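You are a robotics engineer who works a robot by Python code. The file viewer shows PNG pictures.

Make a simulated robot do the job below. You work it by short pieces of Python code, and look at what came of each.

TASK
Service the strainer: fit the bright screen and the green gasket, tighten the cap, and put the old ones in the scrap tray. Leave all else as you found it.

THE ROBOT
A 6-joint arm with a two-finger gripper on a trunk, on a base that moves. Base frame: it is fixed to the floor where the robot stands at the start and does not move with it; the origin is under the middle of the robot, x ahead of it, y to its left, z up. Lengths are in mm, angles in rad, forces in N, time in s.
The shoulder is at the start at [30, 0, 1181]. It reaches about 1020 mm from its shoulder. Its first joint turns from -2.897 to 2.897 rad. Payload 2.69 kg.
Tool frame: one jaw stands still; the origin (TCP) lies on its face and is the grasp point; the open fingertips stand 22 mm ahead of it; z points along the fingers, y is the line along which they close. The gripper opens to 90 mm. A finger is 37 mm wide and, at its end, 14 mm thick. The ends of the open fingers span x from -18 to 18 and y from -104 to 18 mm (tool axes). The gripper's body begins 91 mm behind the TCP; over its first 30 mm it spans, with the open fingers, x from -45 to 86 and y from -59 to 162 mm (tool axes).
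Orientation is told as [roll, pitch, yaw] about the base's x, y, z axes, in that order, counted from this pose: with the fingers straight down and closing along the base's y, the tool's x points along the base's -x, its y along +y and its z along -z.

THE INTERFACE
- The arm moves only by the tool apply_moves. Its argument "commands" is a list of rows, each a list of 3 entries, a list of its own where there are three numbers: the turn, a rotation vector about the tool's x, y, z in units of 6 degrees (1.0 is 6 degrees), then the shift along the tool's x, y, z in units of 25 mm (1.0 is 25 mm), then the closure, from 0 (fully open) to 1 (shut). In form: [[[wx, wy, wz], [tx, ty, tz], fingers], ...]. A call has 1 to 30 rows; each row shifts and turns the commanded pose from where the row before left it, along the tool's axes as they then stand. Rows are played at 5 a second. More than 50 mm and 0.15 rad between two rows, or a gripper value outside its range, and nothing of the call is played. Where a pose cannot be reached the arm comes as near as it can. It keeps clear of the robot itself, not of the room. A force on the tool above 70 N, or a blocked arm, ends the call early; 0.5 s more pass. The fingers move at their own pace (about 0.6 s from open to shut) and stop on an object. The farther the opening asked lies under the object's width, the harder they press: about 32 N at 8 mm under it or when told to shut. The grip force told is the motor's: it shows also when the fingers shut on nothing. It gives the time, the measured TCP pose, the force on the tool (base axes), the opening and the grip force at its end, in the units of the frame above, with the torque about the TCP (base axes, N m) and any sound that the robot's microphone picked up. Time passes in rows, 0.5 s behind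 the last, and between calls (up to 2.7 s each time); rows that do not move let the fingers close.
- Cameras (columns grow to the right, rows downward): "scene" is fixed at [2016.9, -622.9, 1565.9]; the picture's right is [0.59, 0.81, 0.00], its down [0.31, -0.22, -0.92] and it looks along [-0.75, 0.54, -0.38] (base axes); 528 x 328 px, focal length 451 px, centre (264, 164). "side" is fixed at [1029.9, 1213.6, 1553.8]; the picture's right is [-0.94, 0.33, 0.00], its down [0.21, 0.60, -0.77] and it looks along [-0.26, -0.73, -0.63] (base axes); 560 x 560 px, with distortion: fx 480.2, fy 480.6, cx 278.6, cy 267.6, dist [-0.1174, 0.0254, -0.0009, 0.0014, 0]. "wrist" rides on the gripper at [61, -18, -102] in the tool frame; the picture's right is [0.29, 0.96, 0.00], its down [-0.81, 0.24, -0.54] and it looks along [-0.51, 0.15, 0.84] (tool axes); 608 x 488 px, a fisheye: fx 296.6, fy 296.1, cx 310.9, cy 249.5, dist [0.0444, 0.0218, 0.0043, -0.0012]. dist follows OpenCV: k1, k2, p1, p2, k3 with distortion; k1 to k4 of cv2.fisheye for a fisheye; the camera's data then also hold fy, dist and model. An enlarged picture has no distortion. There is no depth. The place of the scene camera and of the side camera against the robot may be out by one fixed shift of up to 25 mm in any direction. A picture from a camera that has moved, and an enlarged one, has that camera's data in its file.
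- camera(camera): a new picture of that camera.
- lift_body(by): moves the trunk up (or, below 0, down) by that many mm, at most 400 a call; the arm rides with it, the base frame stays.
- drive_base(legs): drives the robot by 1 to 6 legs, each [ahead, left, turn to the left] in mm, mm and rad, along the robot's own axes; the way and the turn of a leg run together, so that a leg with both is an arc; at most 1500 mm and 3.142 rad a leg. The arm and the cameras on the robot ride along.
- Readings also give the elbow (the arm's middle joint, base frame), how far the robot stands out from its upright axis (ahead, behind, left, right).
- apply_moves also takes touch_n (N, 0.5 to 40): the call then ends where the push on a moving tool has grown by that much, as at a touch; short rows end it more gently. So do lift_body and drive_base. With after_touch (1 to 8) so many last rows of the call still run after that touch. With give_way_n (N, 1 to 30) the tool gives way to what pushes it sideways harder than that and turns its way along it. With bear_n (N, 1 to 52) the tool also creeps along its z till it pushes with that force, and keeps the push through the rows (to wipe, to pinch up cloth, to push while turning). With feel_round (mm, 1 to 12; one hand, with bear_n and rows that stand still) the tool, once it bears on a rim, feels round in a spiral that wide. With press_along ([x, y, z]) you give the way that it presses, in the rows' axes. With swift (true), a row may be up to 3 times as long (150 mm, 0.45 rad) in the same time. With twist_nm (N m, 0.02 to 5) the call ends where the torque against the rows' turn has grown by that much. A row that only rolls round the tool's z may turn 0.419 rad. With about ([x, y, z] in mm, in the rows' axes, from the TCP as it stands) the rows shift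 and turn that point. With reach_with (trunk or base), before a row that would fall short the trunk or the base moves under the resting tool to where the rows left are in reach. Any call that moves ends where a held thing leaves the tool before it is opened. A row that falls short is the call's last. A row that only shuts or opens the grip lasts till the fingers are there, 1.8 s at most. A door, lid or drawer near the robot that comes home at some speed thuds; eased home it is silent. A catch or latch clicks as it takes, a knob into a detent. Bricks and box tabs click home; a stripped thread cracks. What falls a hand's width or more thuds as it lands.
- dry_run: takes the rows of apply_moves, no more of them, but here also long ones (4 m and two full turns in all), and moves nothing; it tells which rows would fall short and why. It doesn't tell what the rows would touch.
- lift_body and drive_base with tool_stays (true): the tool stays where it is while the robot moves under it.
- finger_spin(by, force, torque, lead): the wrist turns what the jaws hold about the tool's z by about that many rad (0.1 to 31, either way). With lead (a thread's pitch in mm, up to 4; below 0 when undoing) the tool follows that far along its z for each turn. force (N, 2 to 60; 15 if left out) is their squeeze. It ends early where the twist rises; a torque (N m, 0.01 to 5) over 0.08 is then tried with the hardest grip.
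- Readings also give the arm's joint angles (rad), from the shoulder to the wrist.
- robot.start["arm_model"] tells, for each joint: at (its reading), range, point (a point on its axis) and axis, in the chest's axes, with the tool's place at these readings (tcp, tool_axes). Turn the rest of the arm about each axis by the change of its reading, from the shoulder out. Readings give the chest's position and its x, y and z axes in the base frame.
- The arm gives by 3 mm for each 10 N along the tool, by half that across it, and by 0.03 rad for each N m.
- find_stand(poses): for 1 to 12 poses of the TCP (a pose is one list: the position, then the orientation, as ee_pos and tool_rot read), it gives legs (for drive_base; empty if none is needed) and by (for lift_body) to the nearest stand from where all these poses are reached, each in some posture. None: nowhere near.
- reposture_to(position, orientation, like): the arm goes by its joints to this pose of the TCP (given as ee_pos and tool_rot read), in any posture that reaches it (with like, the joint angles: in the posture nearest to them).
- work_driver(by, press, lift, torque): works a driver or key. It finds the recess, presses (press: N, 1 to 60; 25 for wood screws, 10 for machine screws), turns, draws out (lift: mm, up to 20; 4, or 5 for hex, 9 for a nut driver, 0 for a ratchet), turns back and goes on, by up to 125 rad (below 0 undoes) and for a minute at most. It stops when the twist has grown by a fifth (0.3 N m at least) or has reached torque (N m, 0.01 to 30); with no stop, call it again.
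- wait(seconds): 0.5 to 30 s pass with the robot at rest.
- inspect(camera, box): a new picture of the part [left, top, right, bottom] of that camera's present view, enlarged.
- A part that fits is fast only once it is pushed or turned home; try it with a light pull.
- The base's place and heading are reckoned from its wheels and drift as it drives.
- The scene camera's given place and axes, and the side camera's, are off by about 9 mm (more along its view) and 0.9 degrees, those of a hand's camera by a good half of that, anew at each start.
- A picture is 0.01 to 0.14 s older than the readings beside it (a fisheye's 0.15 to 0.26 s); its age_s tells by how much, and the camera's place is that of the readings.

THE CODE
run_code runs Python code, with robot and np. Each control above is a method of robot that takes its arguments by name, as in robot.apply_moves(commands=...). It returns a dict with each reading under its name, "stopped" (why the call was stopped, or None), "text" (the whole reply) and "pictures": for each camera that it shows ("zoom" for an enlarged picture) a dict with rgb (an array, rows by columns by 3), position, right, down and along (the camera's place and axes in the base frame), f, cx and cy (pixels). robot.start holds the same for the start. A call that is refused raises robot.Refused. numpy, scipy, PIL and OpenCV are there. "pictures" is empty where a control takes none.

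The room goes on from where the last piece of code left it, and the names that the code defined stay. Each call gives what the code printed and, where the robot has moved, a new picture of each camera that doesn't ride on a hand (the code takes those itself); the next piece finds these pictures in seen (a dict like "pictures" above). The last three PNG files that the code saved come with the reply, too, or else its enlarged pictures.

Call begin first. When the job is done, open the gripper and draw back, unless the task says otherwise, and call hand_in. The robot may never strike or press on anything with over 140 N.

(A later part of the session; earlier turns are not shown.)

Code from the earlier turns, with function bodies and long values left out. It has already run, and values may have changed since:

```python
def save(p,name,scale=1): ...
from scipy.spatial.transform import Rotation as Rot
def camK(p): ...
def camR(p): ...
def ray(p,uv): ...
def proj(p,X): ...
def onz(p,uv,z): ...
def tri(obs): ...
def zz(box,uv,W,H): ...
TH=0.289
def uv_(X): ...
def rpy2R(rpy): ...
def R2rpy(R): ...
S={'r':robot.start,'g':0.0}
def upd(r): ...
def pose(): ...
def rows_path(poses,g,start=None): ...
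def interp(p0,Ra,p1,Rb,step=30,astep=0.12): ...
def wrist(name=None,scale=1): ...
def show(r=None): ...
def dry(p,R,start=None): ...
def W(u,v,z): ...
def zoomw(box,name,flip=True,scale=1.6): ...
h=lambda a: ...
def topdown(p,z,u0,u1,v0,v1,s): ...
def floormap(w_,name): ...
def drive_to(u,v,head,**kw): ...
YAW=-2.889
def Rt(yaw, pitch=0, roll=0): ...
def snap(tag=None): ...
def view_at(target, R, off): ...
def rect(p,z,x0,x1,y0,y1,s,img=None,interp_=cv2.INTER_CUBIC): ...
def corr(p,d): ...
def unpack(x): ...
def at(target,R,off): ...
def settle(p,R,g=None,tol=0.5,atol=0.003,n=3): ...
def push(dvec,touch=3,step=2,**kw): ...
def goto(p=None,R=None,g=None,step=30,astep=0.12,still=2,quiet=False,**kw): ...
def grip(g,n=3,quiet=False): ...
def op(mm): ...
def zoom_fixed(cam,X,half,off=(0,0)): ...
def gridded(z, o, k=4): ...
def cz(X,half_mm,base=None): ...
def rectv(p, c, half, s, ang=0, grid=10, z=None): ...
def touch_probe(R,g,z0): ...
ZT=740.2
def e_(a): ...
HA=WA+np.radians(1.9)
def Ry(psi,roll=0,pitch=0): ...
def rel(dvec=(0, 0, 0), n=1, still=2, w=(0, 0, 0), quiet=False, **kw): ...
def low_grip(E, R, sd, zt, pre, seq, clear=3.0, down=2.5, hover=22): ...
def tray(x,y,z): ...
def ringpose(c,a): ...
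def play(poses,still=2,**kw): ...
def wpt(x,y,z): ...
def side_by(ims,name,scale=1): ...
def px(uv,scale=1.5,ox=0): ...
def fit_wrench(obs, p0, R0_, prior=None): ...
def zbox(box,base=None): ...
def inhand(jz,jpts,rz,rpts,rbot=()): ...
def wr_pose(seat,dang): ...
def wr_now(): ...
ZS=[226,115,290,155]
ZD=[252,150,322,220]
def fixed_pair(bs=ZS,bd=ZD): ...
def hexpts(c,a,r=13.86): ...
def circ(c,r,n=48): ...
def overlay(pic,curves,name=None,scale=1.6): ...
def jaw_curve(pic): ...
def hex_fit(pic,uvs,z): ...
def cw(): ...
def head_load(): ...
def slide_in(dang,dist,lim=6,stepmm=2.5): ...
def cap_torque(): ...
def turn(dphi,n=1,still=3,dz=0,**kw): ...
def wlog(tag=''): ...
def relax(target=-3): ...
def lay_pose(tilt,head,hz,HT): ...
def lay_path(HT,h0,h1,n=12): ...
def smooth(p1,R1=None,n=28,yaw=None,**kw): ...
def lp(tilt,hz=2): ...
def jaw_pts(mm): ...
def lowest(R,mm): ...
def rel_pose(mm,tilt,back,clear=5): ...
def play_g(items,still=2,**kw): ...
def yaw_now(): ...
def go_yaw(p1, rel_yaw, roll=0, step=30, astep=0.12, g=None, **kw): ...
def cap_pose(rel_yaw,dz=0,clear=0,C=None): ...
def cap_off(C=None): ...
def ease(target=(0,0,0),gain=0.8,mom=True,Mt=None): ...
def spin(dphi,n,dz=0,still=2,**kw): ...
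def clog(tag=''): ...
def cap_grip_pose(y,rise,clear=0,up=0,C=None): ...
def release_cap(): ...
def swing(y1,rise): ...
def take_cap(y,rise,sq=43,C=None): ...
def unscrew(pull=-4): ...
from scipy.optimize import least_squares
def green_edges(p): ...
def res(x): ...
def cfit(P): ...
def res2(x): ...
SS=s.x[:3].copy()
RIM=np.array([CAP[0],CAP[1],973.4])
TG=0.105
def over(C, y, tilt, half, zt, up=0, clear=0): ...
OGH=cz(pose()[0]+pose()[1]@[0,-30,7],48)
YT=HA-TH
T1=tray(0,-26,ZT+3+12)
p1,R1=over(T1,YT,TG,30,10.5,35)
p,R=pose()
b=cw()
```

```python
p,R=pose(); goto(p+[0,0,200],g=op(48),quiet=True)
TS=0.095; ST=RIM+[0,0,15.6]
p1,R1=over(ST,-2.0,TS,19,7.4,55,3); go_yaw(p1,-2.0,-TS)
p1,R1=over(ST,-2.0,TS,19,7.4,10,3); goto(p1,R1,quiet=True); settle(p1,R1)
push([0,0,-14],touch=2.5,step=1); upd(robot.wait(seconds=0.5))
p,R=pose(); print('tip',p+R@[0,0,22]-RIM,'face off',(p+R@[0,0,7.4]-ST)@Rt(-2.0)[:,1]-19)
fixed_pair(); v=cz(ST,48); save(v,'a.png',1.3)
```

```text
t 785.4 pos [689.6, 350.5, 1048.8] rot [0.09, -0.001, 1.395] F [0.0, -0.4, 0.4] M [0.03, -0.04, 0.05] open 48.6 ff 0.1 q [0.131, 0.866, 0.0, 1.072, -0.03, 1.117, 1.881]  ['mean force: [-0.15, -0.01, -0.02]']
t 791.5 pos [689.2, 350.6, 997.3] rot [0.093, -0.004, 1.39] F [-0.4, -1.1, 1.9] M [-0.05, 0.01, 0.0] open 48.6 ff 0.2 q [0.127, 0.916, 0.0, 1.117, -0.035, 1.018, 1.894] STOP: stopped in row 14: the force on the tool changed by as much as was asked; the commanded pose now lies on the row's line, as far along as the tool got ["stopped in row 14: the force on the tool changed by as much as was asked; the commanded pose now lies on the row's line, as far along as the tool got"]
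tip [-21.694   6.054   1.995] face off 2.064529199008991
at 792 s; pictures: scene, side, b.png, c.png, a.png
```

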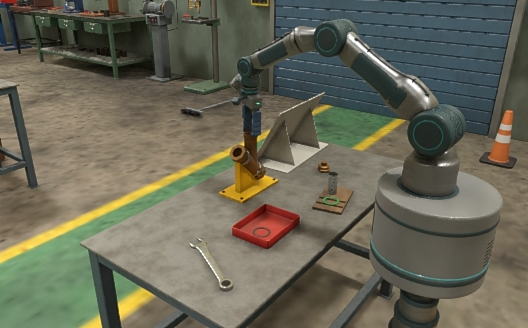

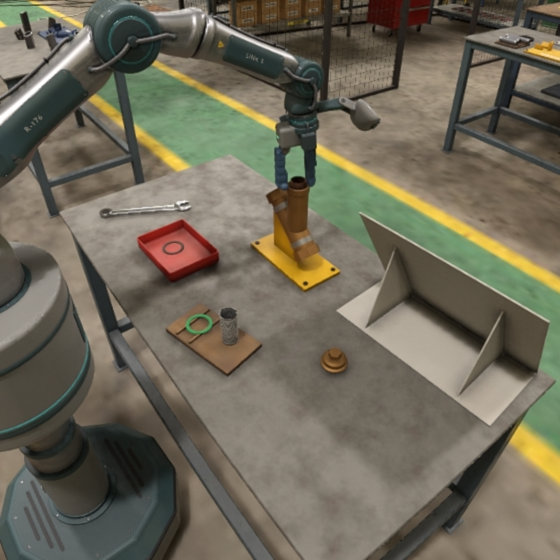

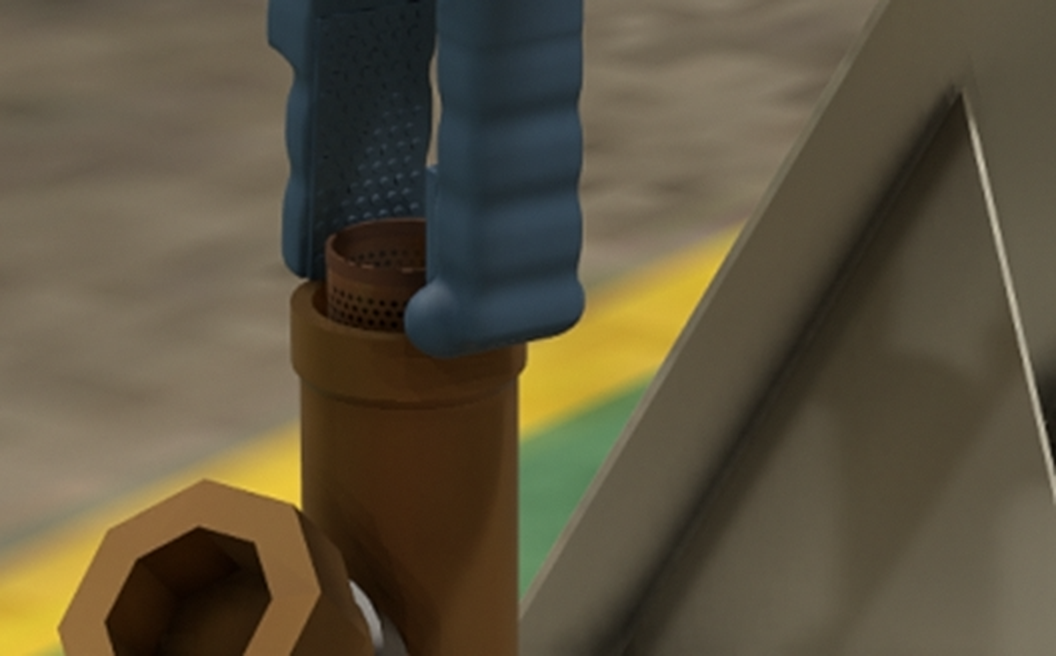

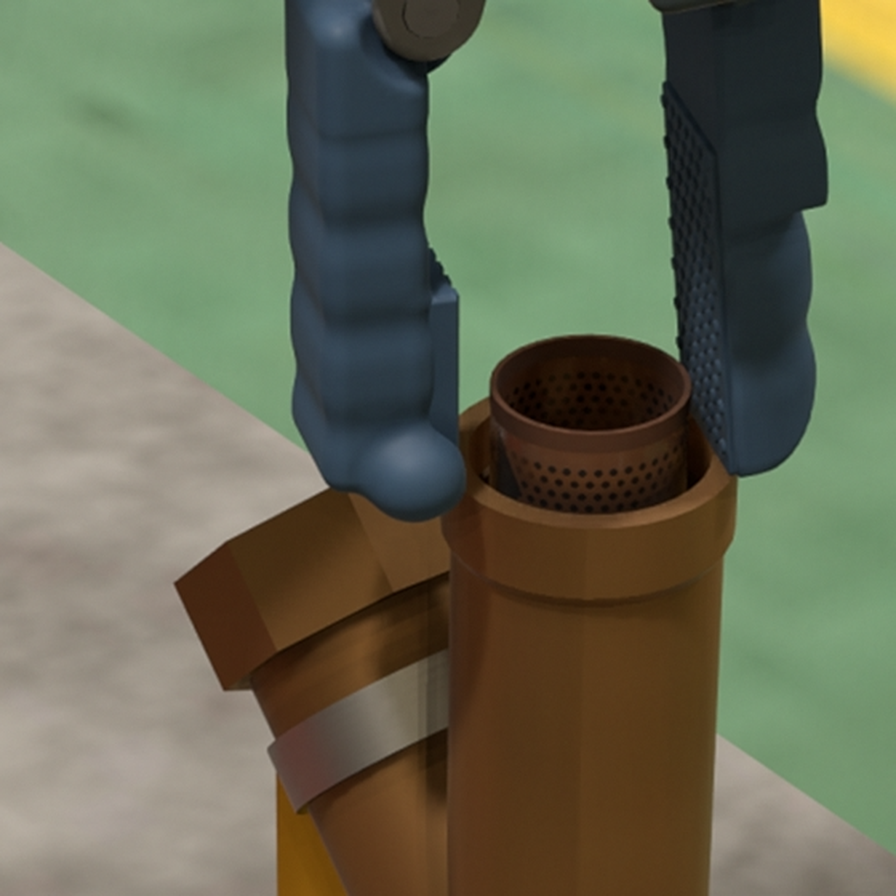

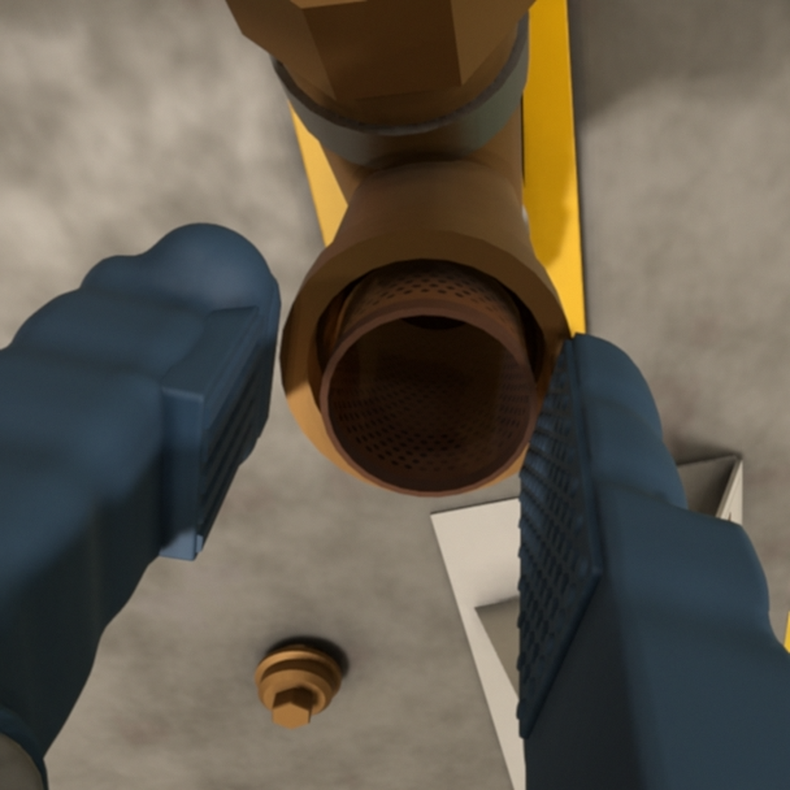

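```python
sd=Rt(-2.0)[:,1]
rel(-2.2*sd+[0,0,0.2],2)
for mm in (43,39.5,36.3,33.2): grip(op(mm))
for i in range(4):
    rel([0,0,3],3)
    if np.linalg.norm(S['r']['mean force'])>6: break
fixed_pair(); v=cz(ST,48); save(v,'a.png',1.3)
```

```text
t 792.8 pos [690.6, 350.1, 996.9] rot [0.093, -0.004, 1.39] F [0.3, -0.4, -0.1] M [-0.03, 0.04, 0.0] open 48.6 ff 0.1 q [0.127, 0.911, 0.0, 1.126, -0.037, 1.016, 1.895]  ['mean force: [0.21, 0.5, 0.07]']
t 793.8 pos [690.6, 350.4, 996.4] rot [0.091, -0.004, 1.39] F [0.1, -0.5, 1.0] M [-0.01, 0.01, 0.03] open 43.3 ff 0.0 q [0.127, 0.913, 0.0, 1.124, -0.037, 1.016, 1.895]  ['mean force: [-0.21, -0.28, -0.03]']
t 794.6 pos [691.5, 349.4, 996.7] rot [0.089, -0.004, 1.387] F [-0.2, -1.0, 0.7] M [-0.03, -0.01, 0.0] open 39.3 ff 0.1 q [0.127, 0.913, 0.0, 1.122, -0.037, 1.019, 1.894]  ['mean force: [-0.09, -0.17, -0.03]']
t 795.4 pos [691.3, 350.2, 998.6] rot [0.087, -0.004, 1.387] F [1.0, 0.8, 0.7] M [0.01, -0.02, -0.01] open 37.3 ff 2.5 q [0.127, 0.916, 0.0, 1.115, -0.035, 1.023, 1.894]  ['mean force: [0.25, 0.24, 0.31]']
t 796.6 pos [691.1, 349.5, 996.8] rot [0.087, -0.006, 1.387] F [-0.7, 0.0, 0.3] M [0.02, 0.01, 0.01] open 36.5 ff 13.3 q [0.127, 0.915, 0.0, 1.119, -0.035, 1.023, 1.894]  ['mean force: [-0.06, 0.11, 0.7]']
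t 797.7 pos [691.6, 348.8, 1000.3] rot [0.087, -0.006, 1.387] F [0.0, 1.0, 0.2] M [-0.01, 0.01, 0.02] open 36.5 ff 13.8 q [0.126, 0.911, 0.0, 1.121, -0.037, 1.026, 1.895]  ['mean force: [-0.07, 0.24, -0.13]']
t 798.8 pos [690.9, 349.5, 1001.5] rot [0.087, -0.006, 1.387] F [0.1, 1.1, -0.4] M [-0.01, 0.0, 0.01] open 36.5 ff 13.2 q [0.126, 0.911, 0.0, 1.114, -0.037, 1.031, 1.895]  ['mean force: [0.57, 0.65, 0.29]']
t 799.9 pos [691.6, 349.3, 1006.4] rot [0.087, -0.004, 1.387] F [0.5, -0.2, -1.0] M [-0.06, -0.01, 0.0] open 36.5 ff 13.3 q [0.126, 0.904, 0.0, 1.115, -0.035, 1.037, 1.895]  ['mean force: [0.64, 0.16, -0.57]']
t 801.0 pos [691.3, 349.3, 1007.7] rot [0.087, -0.006, 1.387] F [-0.9, 0.7, -0.3] M [0.06, -0.01, 0.02] open 36.5 ff 13.6 q [0.124, 0.901, 0.0, 1.114, -0.035, 1.042, 1.897]  ['mean force: [0.32, 0.09, 0.02]']
at 801 s; pictures: scene, side, b.png, c.png, a.png
```

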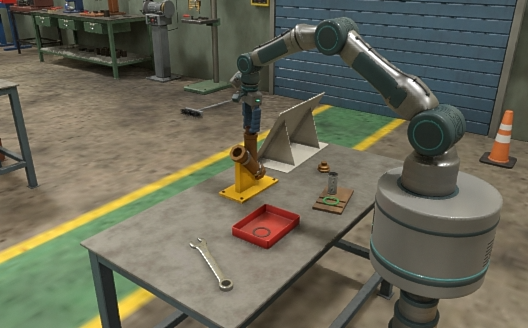

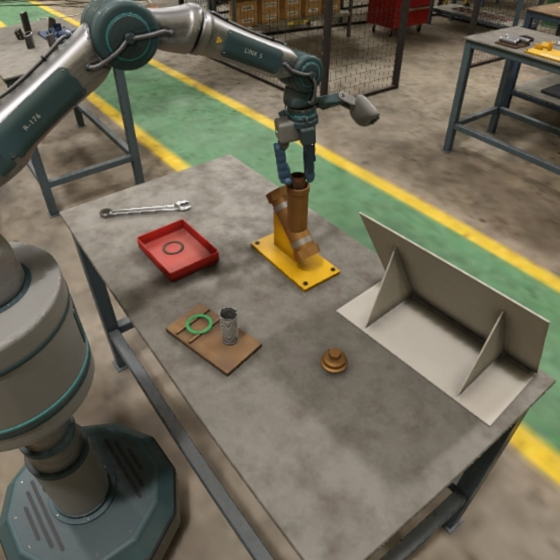

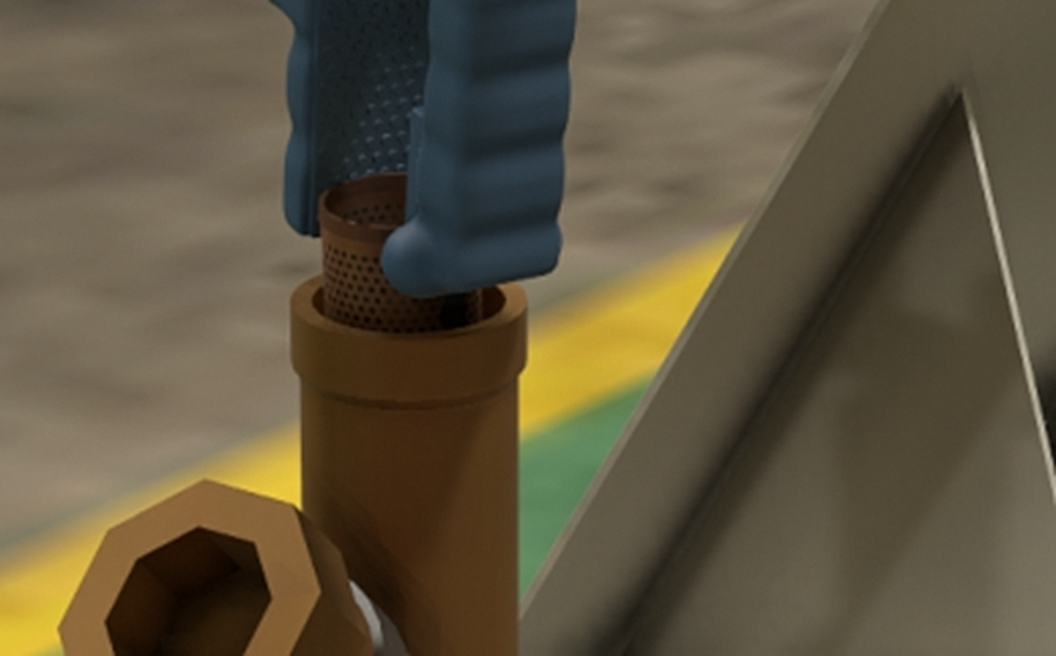

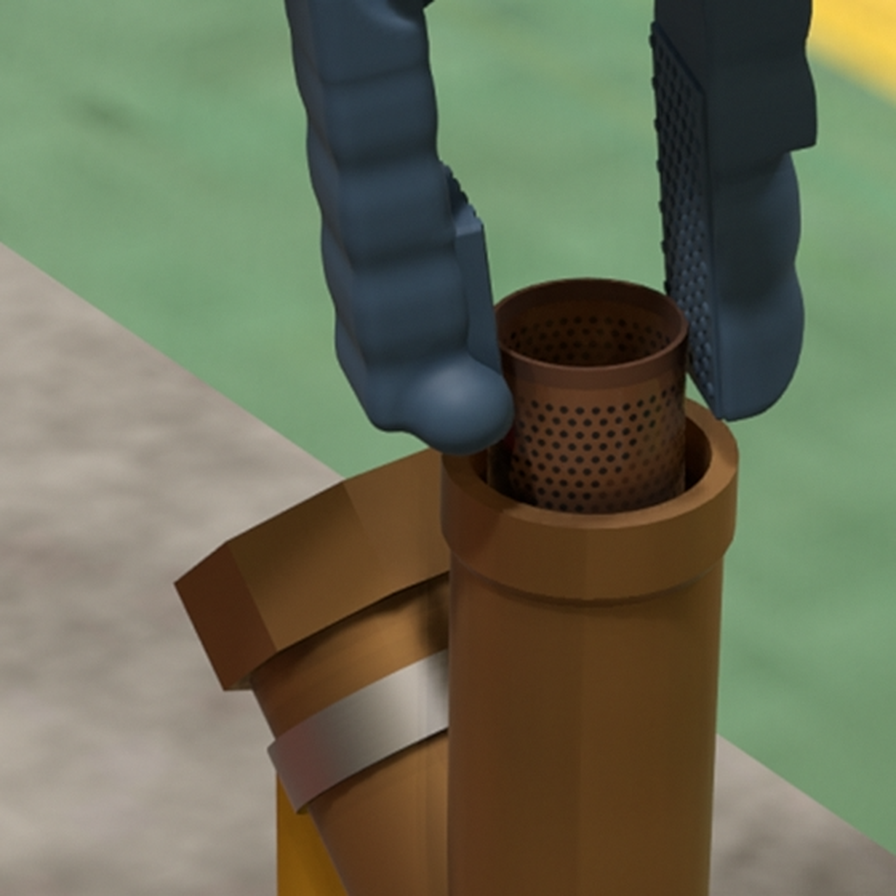

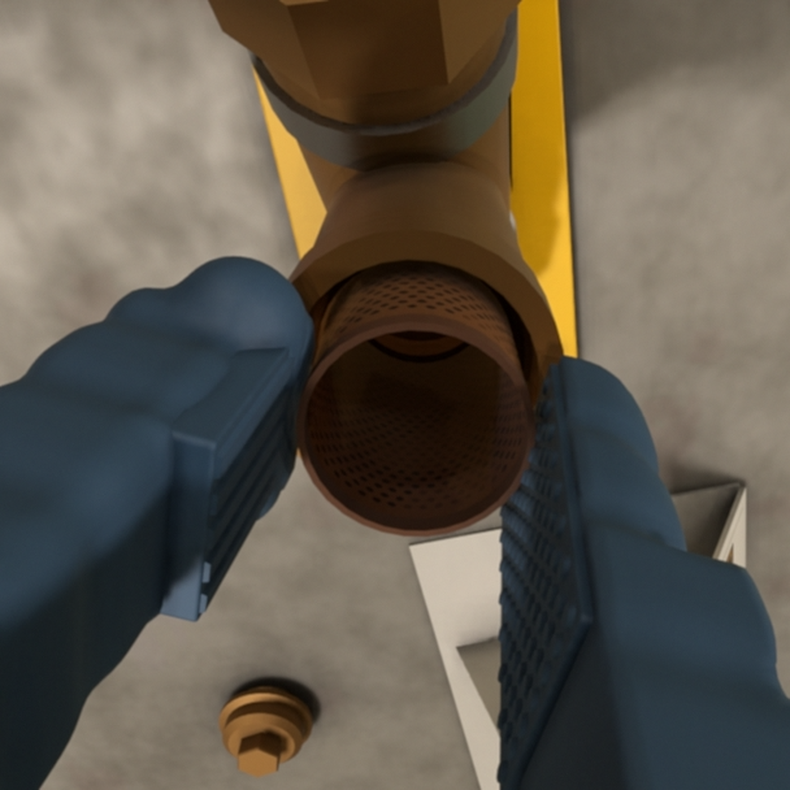

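```python
for i in range(7):
    r=rel([0,0,11],5,touch_n=4)
    if r['stopped']: break
z1=zoom_fixed('scene',RIM+[0,0,45],28); z2=zoom_fixed('side',RIM+[0,0,45],40)
save(z1,'b.png',2); save(z2,'c.png',1.6)
v=cz(pose()[0]+pose()[1]@[0,-19,20],48); save(v,'a.png',1.3)
```

```text
t 802.6 pos [691.7, 348.2, 1019.4] rot [0.087, -0.004, 1.387] F [-0.4, -0.6, -1.2] M [-0.02, 0.02, -0.02] open 36.5 ff 13.9 q [0.126, 0.89, 0.0, 1.105, -0.035, 1.061, 1.895]  ['mean force: [-0.48, -0.01, 0.04]']
t 804.2 pos [691.9, 348.7, 1031.3] rot [0.087, -0.006, 1.387] F [1.4, 0.2, 0.3] M [-0.02, 0.02, 0.0] open 36.5 ff 13.5 q [0.124, 0.881, 0.0, 1.091, -0.035, 1.084, 1.895]  ['mean force: [0.38, -0.14, -0.12]']
t 805.9 pos [692.4, 346.7, 1041.1] rot [0.087, -0.005, 1.39] F [-0.9, 0.0, -0.1] M [0.01, 0.01, -0.06] open 36.5 ff 13.2 q [0.126, 0.869, 0.0, 1.084, -0.035, 1.105, 1.894]  ['mean force: [0.1, 0.11, -0.14]']
t 807.5 pos [691.0, 348.9, 1053.1] rot [0.089, -0.003, 1.39] F [0.3, 0.2, -0.6] M [-0.01, -0.06, -0.01] open 36.5 ff 13.3 q [0.126, 0.859, 0.0, 1.07, -0.033, 1.126, 1.892]  ['mean force: [-0.56, 0.51, -0.15]']
t 809.1 pos [692.1, 348.2, 1065.6] rot [0.089, -0.003, 1.39] F [-0.5, 0.4, -0.4] M [0.02, 0.02, -0.02] open 36.5 ff 12.9 q [0.126, 0.85, 0.0, 1.058, -0.033, 1.15, 1.892]  ['mean force: [0.22, -0.02, -0.25]']
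t 810.7 pos [691.4, 349.0, 1074.7] rot [0.089, -0.005, 1.39] F [0.8, 0.9, -0.5] M [0.05, -0.02, 0.02] open 36.5 ff 13.6 q [0.126, 0.845, 0.0, 1.037, -0.033, 1.175, 1.89]  ['mean force: [0.42, 0.04, -0.15]']
t 812.3 pos [692.0, 349.0, 1085.4] rot [0.089, -0.003, 1.39] F [0.5, -0.7, 0.8] M [-0.02, 0.02, 0.01] open 36.5 ff 13.3 q [0.126, 0.836, 0.0, 1.023, -0.033, 1.196, 1.888]  ['mean force: [-0.22, -0.25, -0.16]']
at 812 s; pictures: scene, side, b.png, c.png, a.png
```

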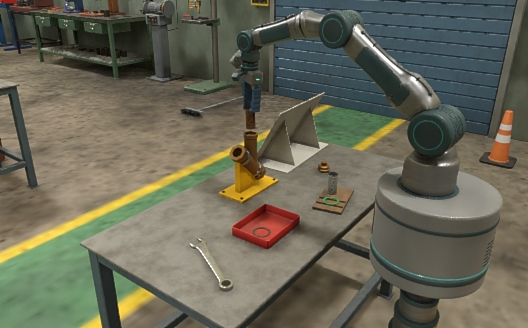

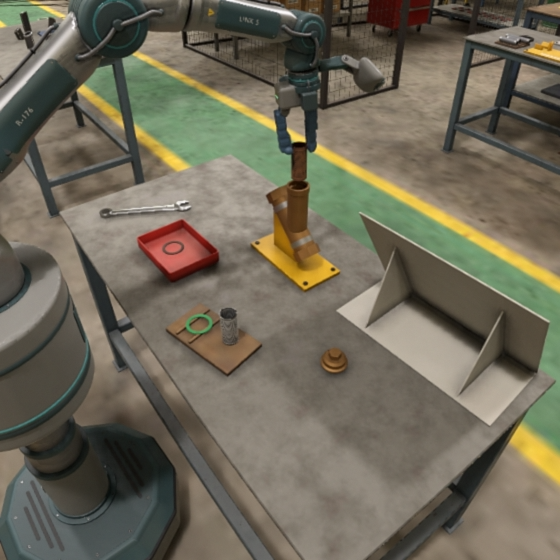

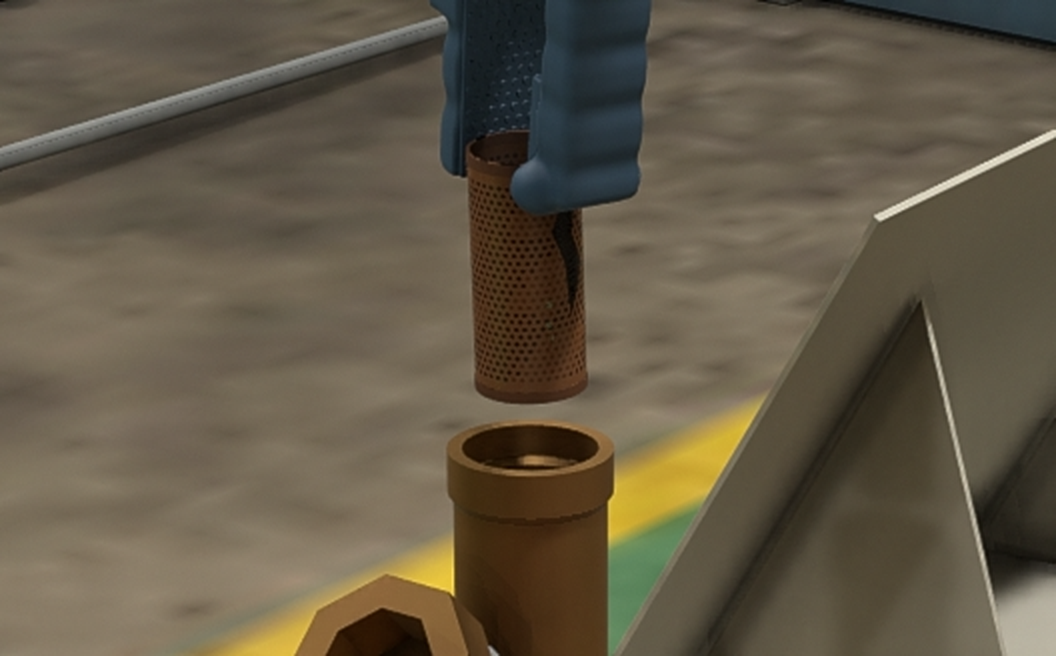

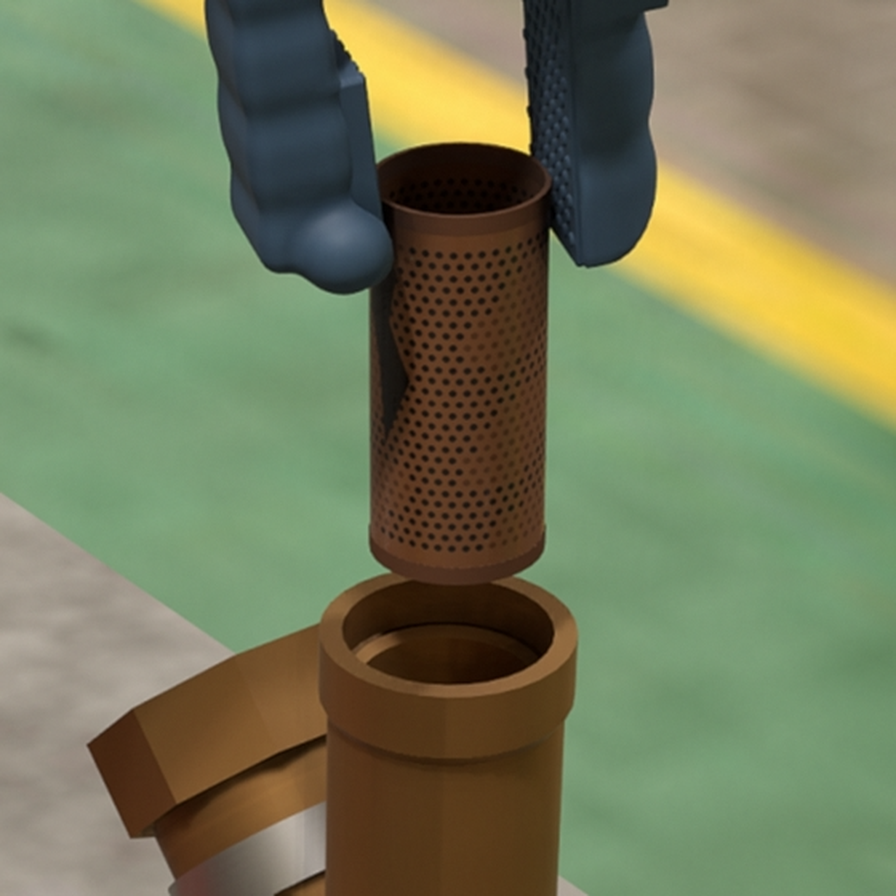

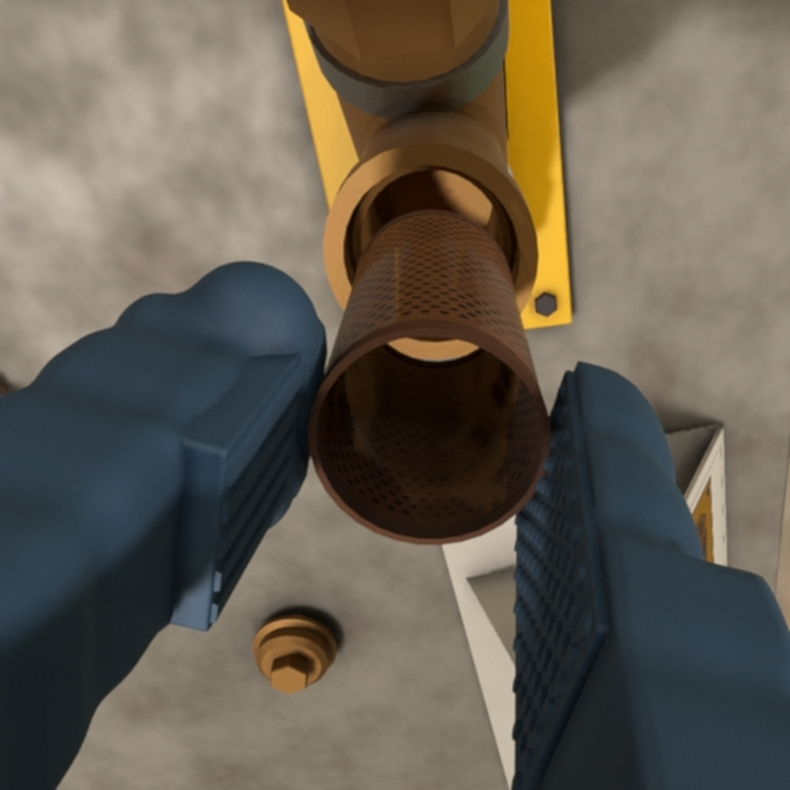

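```python
p,R=pose(); SB=R.T@(np.array([RIM[0],RIM[1],989-80+88.6])-p); print('screen bottom in tool',SB)
rel([0,0,15],2,quiet=True)
YL=HA-np.pi/2-np.pi-YAW+2*np.pi; YL=(YL+np.pi)%(2*np.pi)-np.pi; YL=YL+np.pi if YL<0 else YL; print(YL)
Rv=Rt(YL,0,-0.089); ax_=e_(HA)   # pitch about the tray's x axis
def layp(a,up):
    R=Rot.from_rotvec(ax_*a).as_matrix()@Rv
    return at(tray(0,70,744+19*np.sin(a)+up),R,SB),R
for a,up in [(0,250),(0,80),(1.0,60),(1.0,0)]:
    p1,R1=layp(a,up); print(np.round(uv_(p1)),R1[:,2].round(2),R1[:,0].round(2))
p1,R1=layp(0,265); go_yaw(p1,YL,-0.089,step=20,astep=0.11)
print(robot.dry_run(commands=rows_path([pose()]+[layp(0,90)]+[layp(a,90-60*a) for a in np.linspace(0.1,1,10)]+[layp(1,0)],S['g']))['text'][:400])
```

```text
screen bottom in tool [  1.159 -25.079  85.908]
1.5565796170643829
[1020.  -47. 1082.] [ 0.09  0.02 -1.  ] [-0.24  0.97  0.  ]
[1020.  -47.  912.] [ 0.09  0.02 -1.  ] [-0.24  0.97  0.  ]
[1016. -120.  866.] [-0.11  0.84 -0.54] [-0.13  0.53  0.84]
[1016. -120.  806.] [-0.11  0.84 -0.54] [-0.13  0.53  0.84]
t 822.0 pos [990.4, 247.4, 1094.8] rot [0.086, -0.004, -1.335] F [0.2, 0.1, -0.7] M [0.0, -0.01, 0.0] open 36.5 ff 13.0 q [-0.159, 0.29, 0.0, 1.937, 0.019, 0.995, -1.407]  ['mean force: [0.27, 0.14, -0.15]']
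every row is in reach
at 822 s; pictures: scene, side
```

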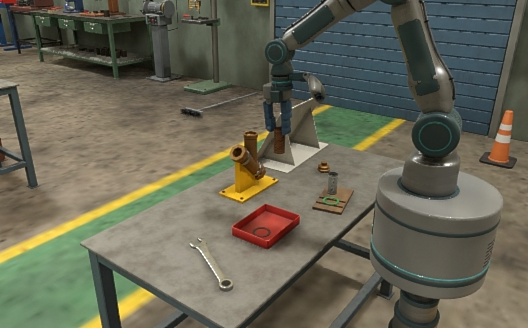

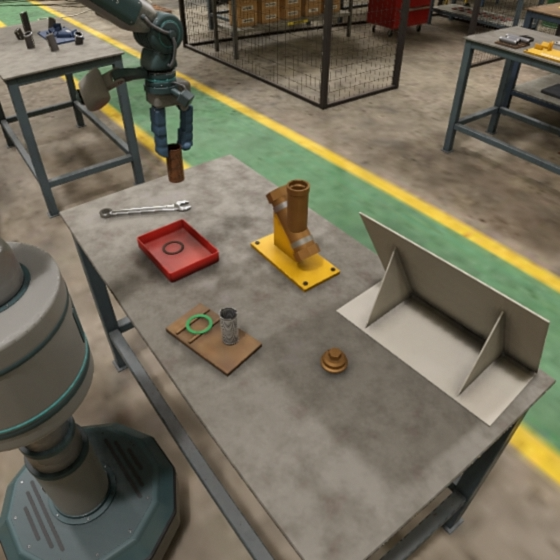

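```python
p1,R1=layp(0,80); goto(p1,R1,step=20,quiet=True)
play([layp(a,80-50*a) for a in np.linspace(0,1,13)[1:]])
save(zoom_fixed('scene',tray(0,0,800),50),'b.png',2); save(zoom_fixed('side',tray(0,0,800),70),'c.png',1.5)
```

```text
t 827.4 pos [1009.3, 174.8, 835.7] rot [0.086, 1.009, -1.324] F [1.4, 0.0, -1.2] M [-0.01, 0.0, 0.02] open 36.5 ff 13.2 q [-0.637, 1.147, 0.0, 1.543, -0.693, 1.34, -0.387]  ['mean force: [-0.05, -0.23, -0.43]']
at 827 s; pictures: scene, side, b.png, c.png
```

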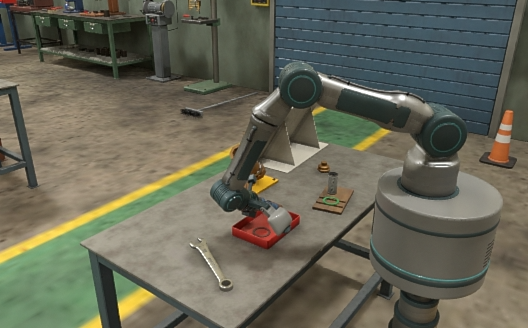

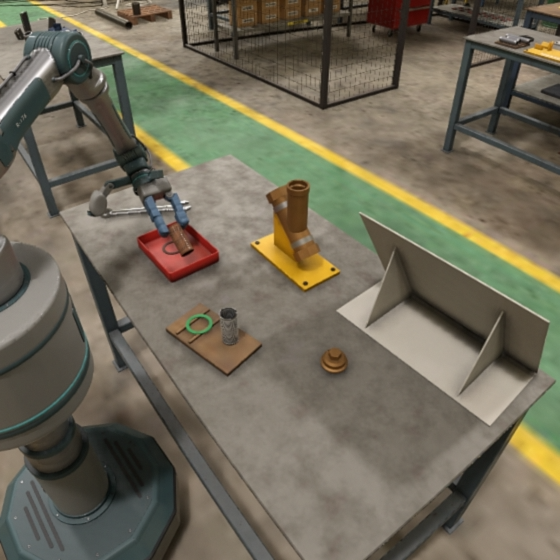

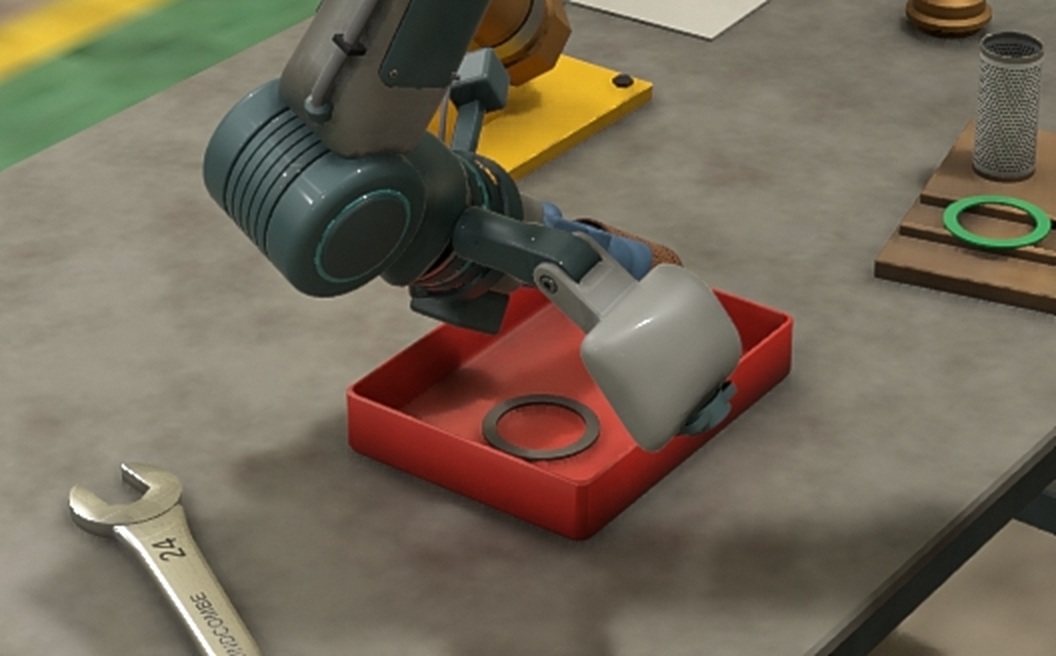

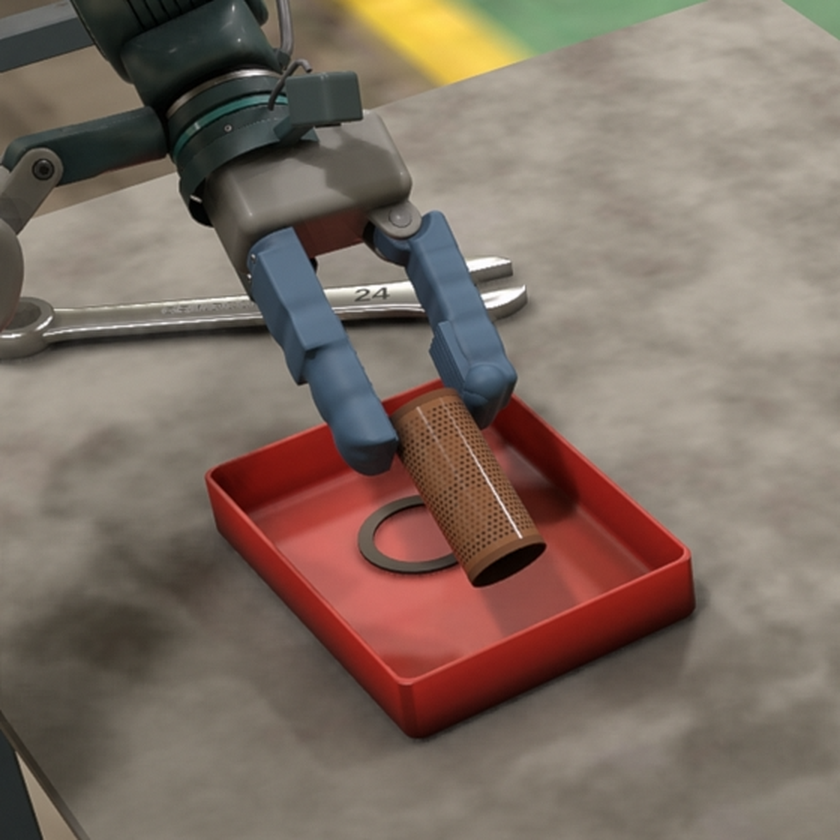

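```python
push([0,0,-33],touch=2.5,step=2)
grip(op(41),2); grip(op(48),3)
p,R=pose(); rel(3*R[:,1],1,quiet=True); rel([0,0,70],5)
save(zoom_fixed('side',tray(0,0,780),55),'c.png',1.5)
```

```text
t 831.1 pos [1009.0, 174.5, 803.5] rot [0.088, 1.009, -1.324] F [0.4, 0.0, -0.5] M [0.01, -0.01, 0.02] open 36.5 ff 13.1 q [-0.637, 1.216, 0.0, 1.496, -0.696, 1.323, -0.374]  
t 832.1 pos [1009.5, 177.1, 804.9] rot [0.094, 1.009, -1.32] F [-0.1, 0.5, -0.6] M [0.04, 0.0, 0.0] open 40.9 ff 0.0 q [-0.637, 1.216, 0.0, 1.497, -0.696, 1.323, -0.374]  ['mean force: [0.34, -0.11, -0.02]']
t 833.1 pos [1008.5, 175.7, 804.4] rot [0.095, 1.011, -1.32] F [-0.3, 0.2, -0.1] M [-0.03, -0.01, 0.01] open 47.1 ff 0.0 q [-0.635, 1.218, 0.0, 1.494, -0.696, 1.325, -0.375]  ['mean force: [-0.05, 0.24, -0.11]']
t 835.4 pos [1013.1, 176.4, 875.0] rot [0.092, 1.01, -1.319] F [-0.7, -0.1, -0.1] M [-0.02, -0.01, -0.02] open 47.1 ff 0.1 q [-0.642, 1.061, 0.0, 1.595, -0.682, 1.368, -0.41]  ['mean force: [0.07, -0.33, 0.68]']
at 835 s; pictures: scene, side, c.png
```

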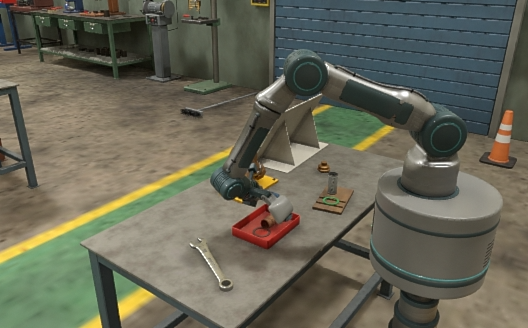

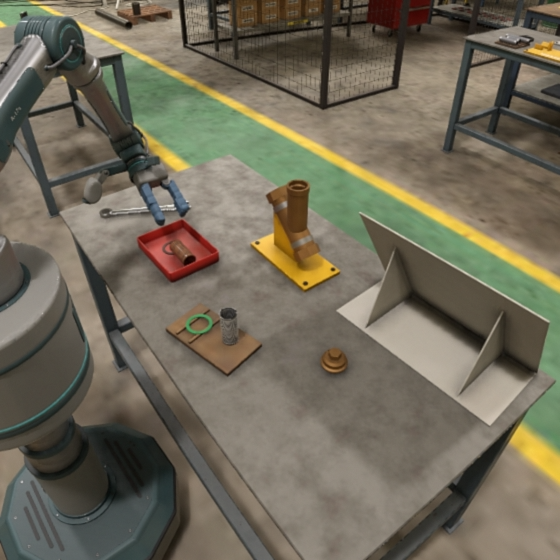

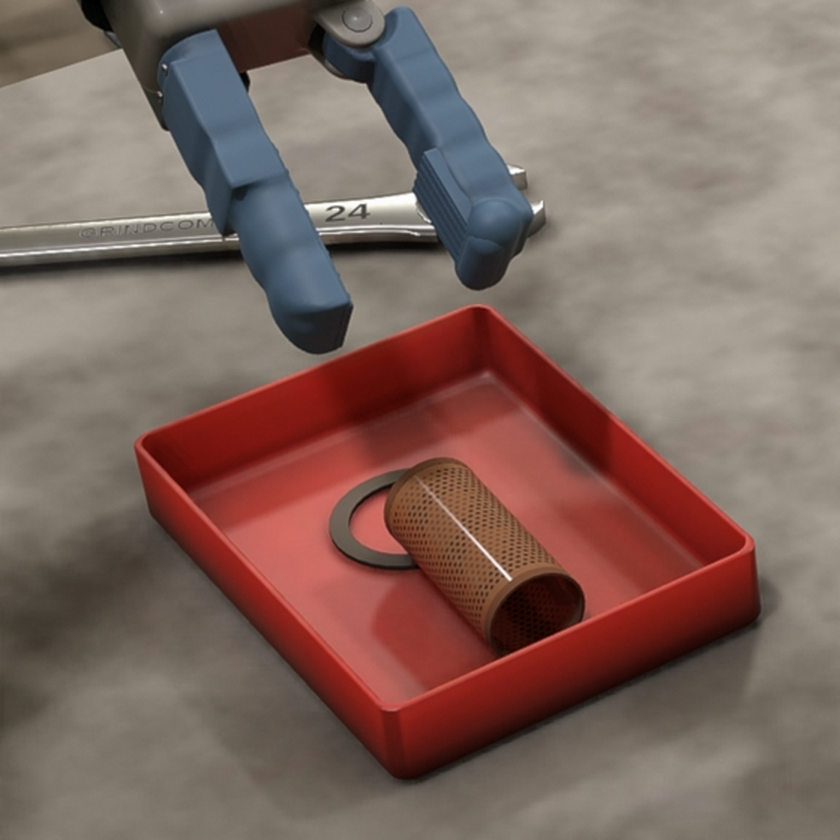

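```python
p,R=pose(); goto(p+[0,0,60],quiet=True)
p,R=pose(); goto(p+[0,30,30],Rt(YL,0,-0.089),quiet=True)
TS=0.089; YS=-2.0
p1,R1=over(SS,0,TS,19,7.4,130,3); go_yaw(p1,0,-TS,g=op(48))
p1,R1=over(SS,YS,TS,19,7.4,130,3); go_yaw(p1,YS,-TS)
p1,R1=over(SS,YS,TS,19,7.4,28,3); goto(p1,R1,step=20); settle(p1,R1)
v=cz(SS,40); overlay(v,[(circ(SS,19),True,(0,255,0)),(circ(SS-[0,0,80],19),True,(0,255,255))],'a.png',1.5)
```

```text
t 842.6 pos [975.1, 519.8, 971.3] rot [0.085, 0.001, -2.892] F [0.5, 0.7, -0.5] M [-0.01, 0.02, 0.02] open 47.1 ff 0.0 q [0.492, 0.447, 0.0, 2.117, 0.129, 0.621, -0.595]  ['mean force: [-0.38, 0.05, -0.02]']
t 846.5 pos [952.4, 546.1, 970.6] rot [0.093, 0.004, 1.39] F [0.2, -0.3, 0.5] M [-0.01, 0.01, 0.05] open 47.1 ff 0.0 q [0.501, 0.447, 0.0, 2.124, 0.024, 0.476, 1.482]  ['mean force: [0.52, -0.25, 0.16]']
t 848.4 pos [948.3, 541.7, 867.2] rot [0.086, -0.003, 1.395] F [-0.5, 0.4, -0.1] M [-0.02, -0.02, 0.03] open 47.1 ff 0.0 q [0.485, 0.682, 0.0, 2.112, 0.007, 0.26, 1.506]  ['mean force: [-0.24, 0.41, -0.33]']
at 851 s; pictures: scene, side, a.png
```

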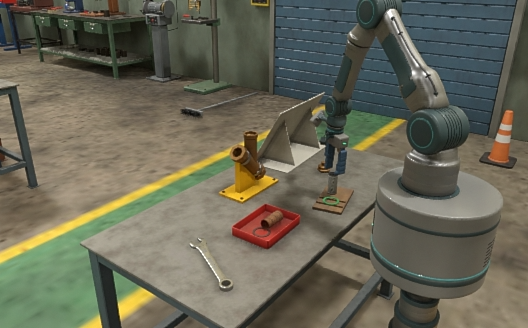

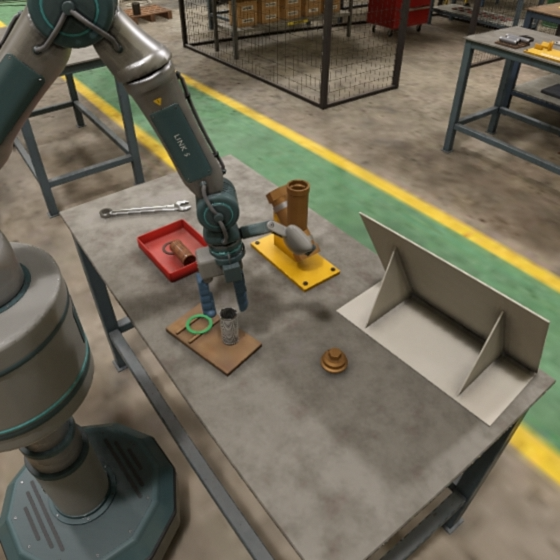

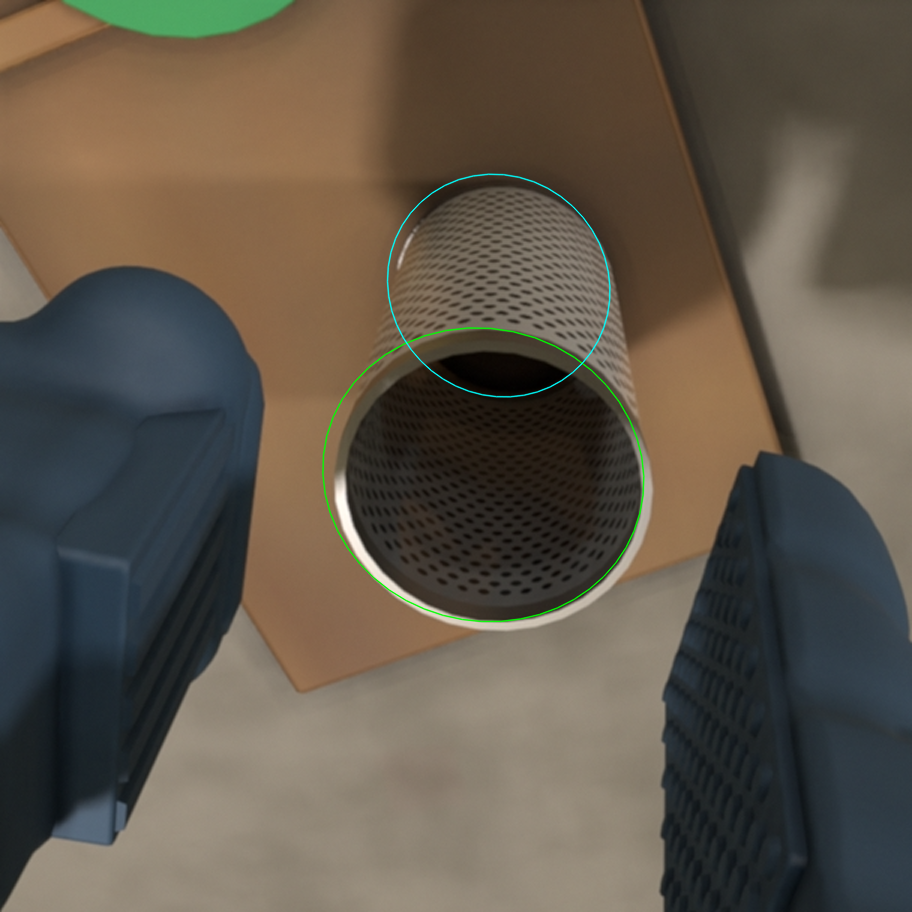

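```python
q=(np.array([(335,478),(652,490),(490,340),(500,630),(383,583),(609,590)])+0.5)/1.5-0.5
s=least_squares(lambda x: np.linalg.norm(onz(v,q,x[2])[:,:2]-x[:2],axis=1)-19,SS); print(s.x,s.fun.round(2)); c,r_=cfit(onz(v,q,SS[2])); print(c,r_)
SS2=np.array([*c,SS[2]])
p1,R1=over(SS2,YS,TS,19,7.0,14,3); goto(p1,R1,step=5,quiet=True)
p1,R1=over(SS2,YS,TS,19,7.0,0,2.5); goto(p1,R1,step=3,touch_n=2.5)
v=cz(SS2,40); overlay(v,[(circ(SS2,19),True,(0,255,0))],'a.png',1.5)
save(zoom_fixed('side',SS2,30,(-18,8)),'c.png',1.5)
```

```text
[968.67  542.177 832.091] [ 0.07 -0.13  0.03  0.04 -0.14  0.12]
[968.666 541.926] 18.92653402148012
t 853.2 pos [947.2, 546.1, 841.4] rot [0.086, -0.005, 1.404] F [-0.3, -0.4, -0.2] M [0.01, 0.04, -0.03] open 47.1 ff 0.1 q [0.494, 0.74, 0.0, 2.103, 0.005, 0.209, 1.491]  ['mean force: [0.1, -0.1, 0.18]']
at 853 s; pictures: scene, side, a.png, c.png
```

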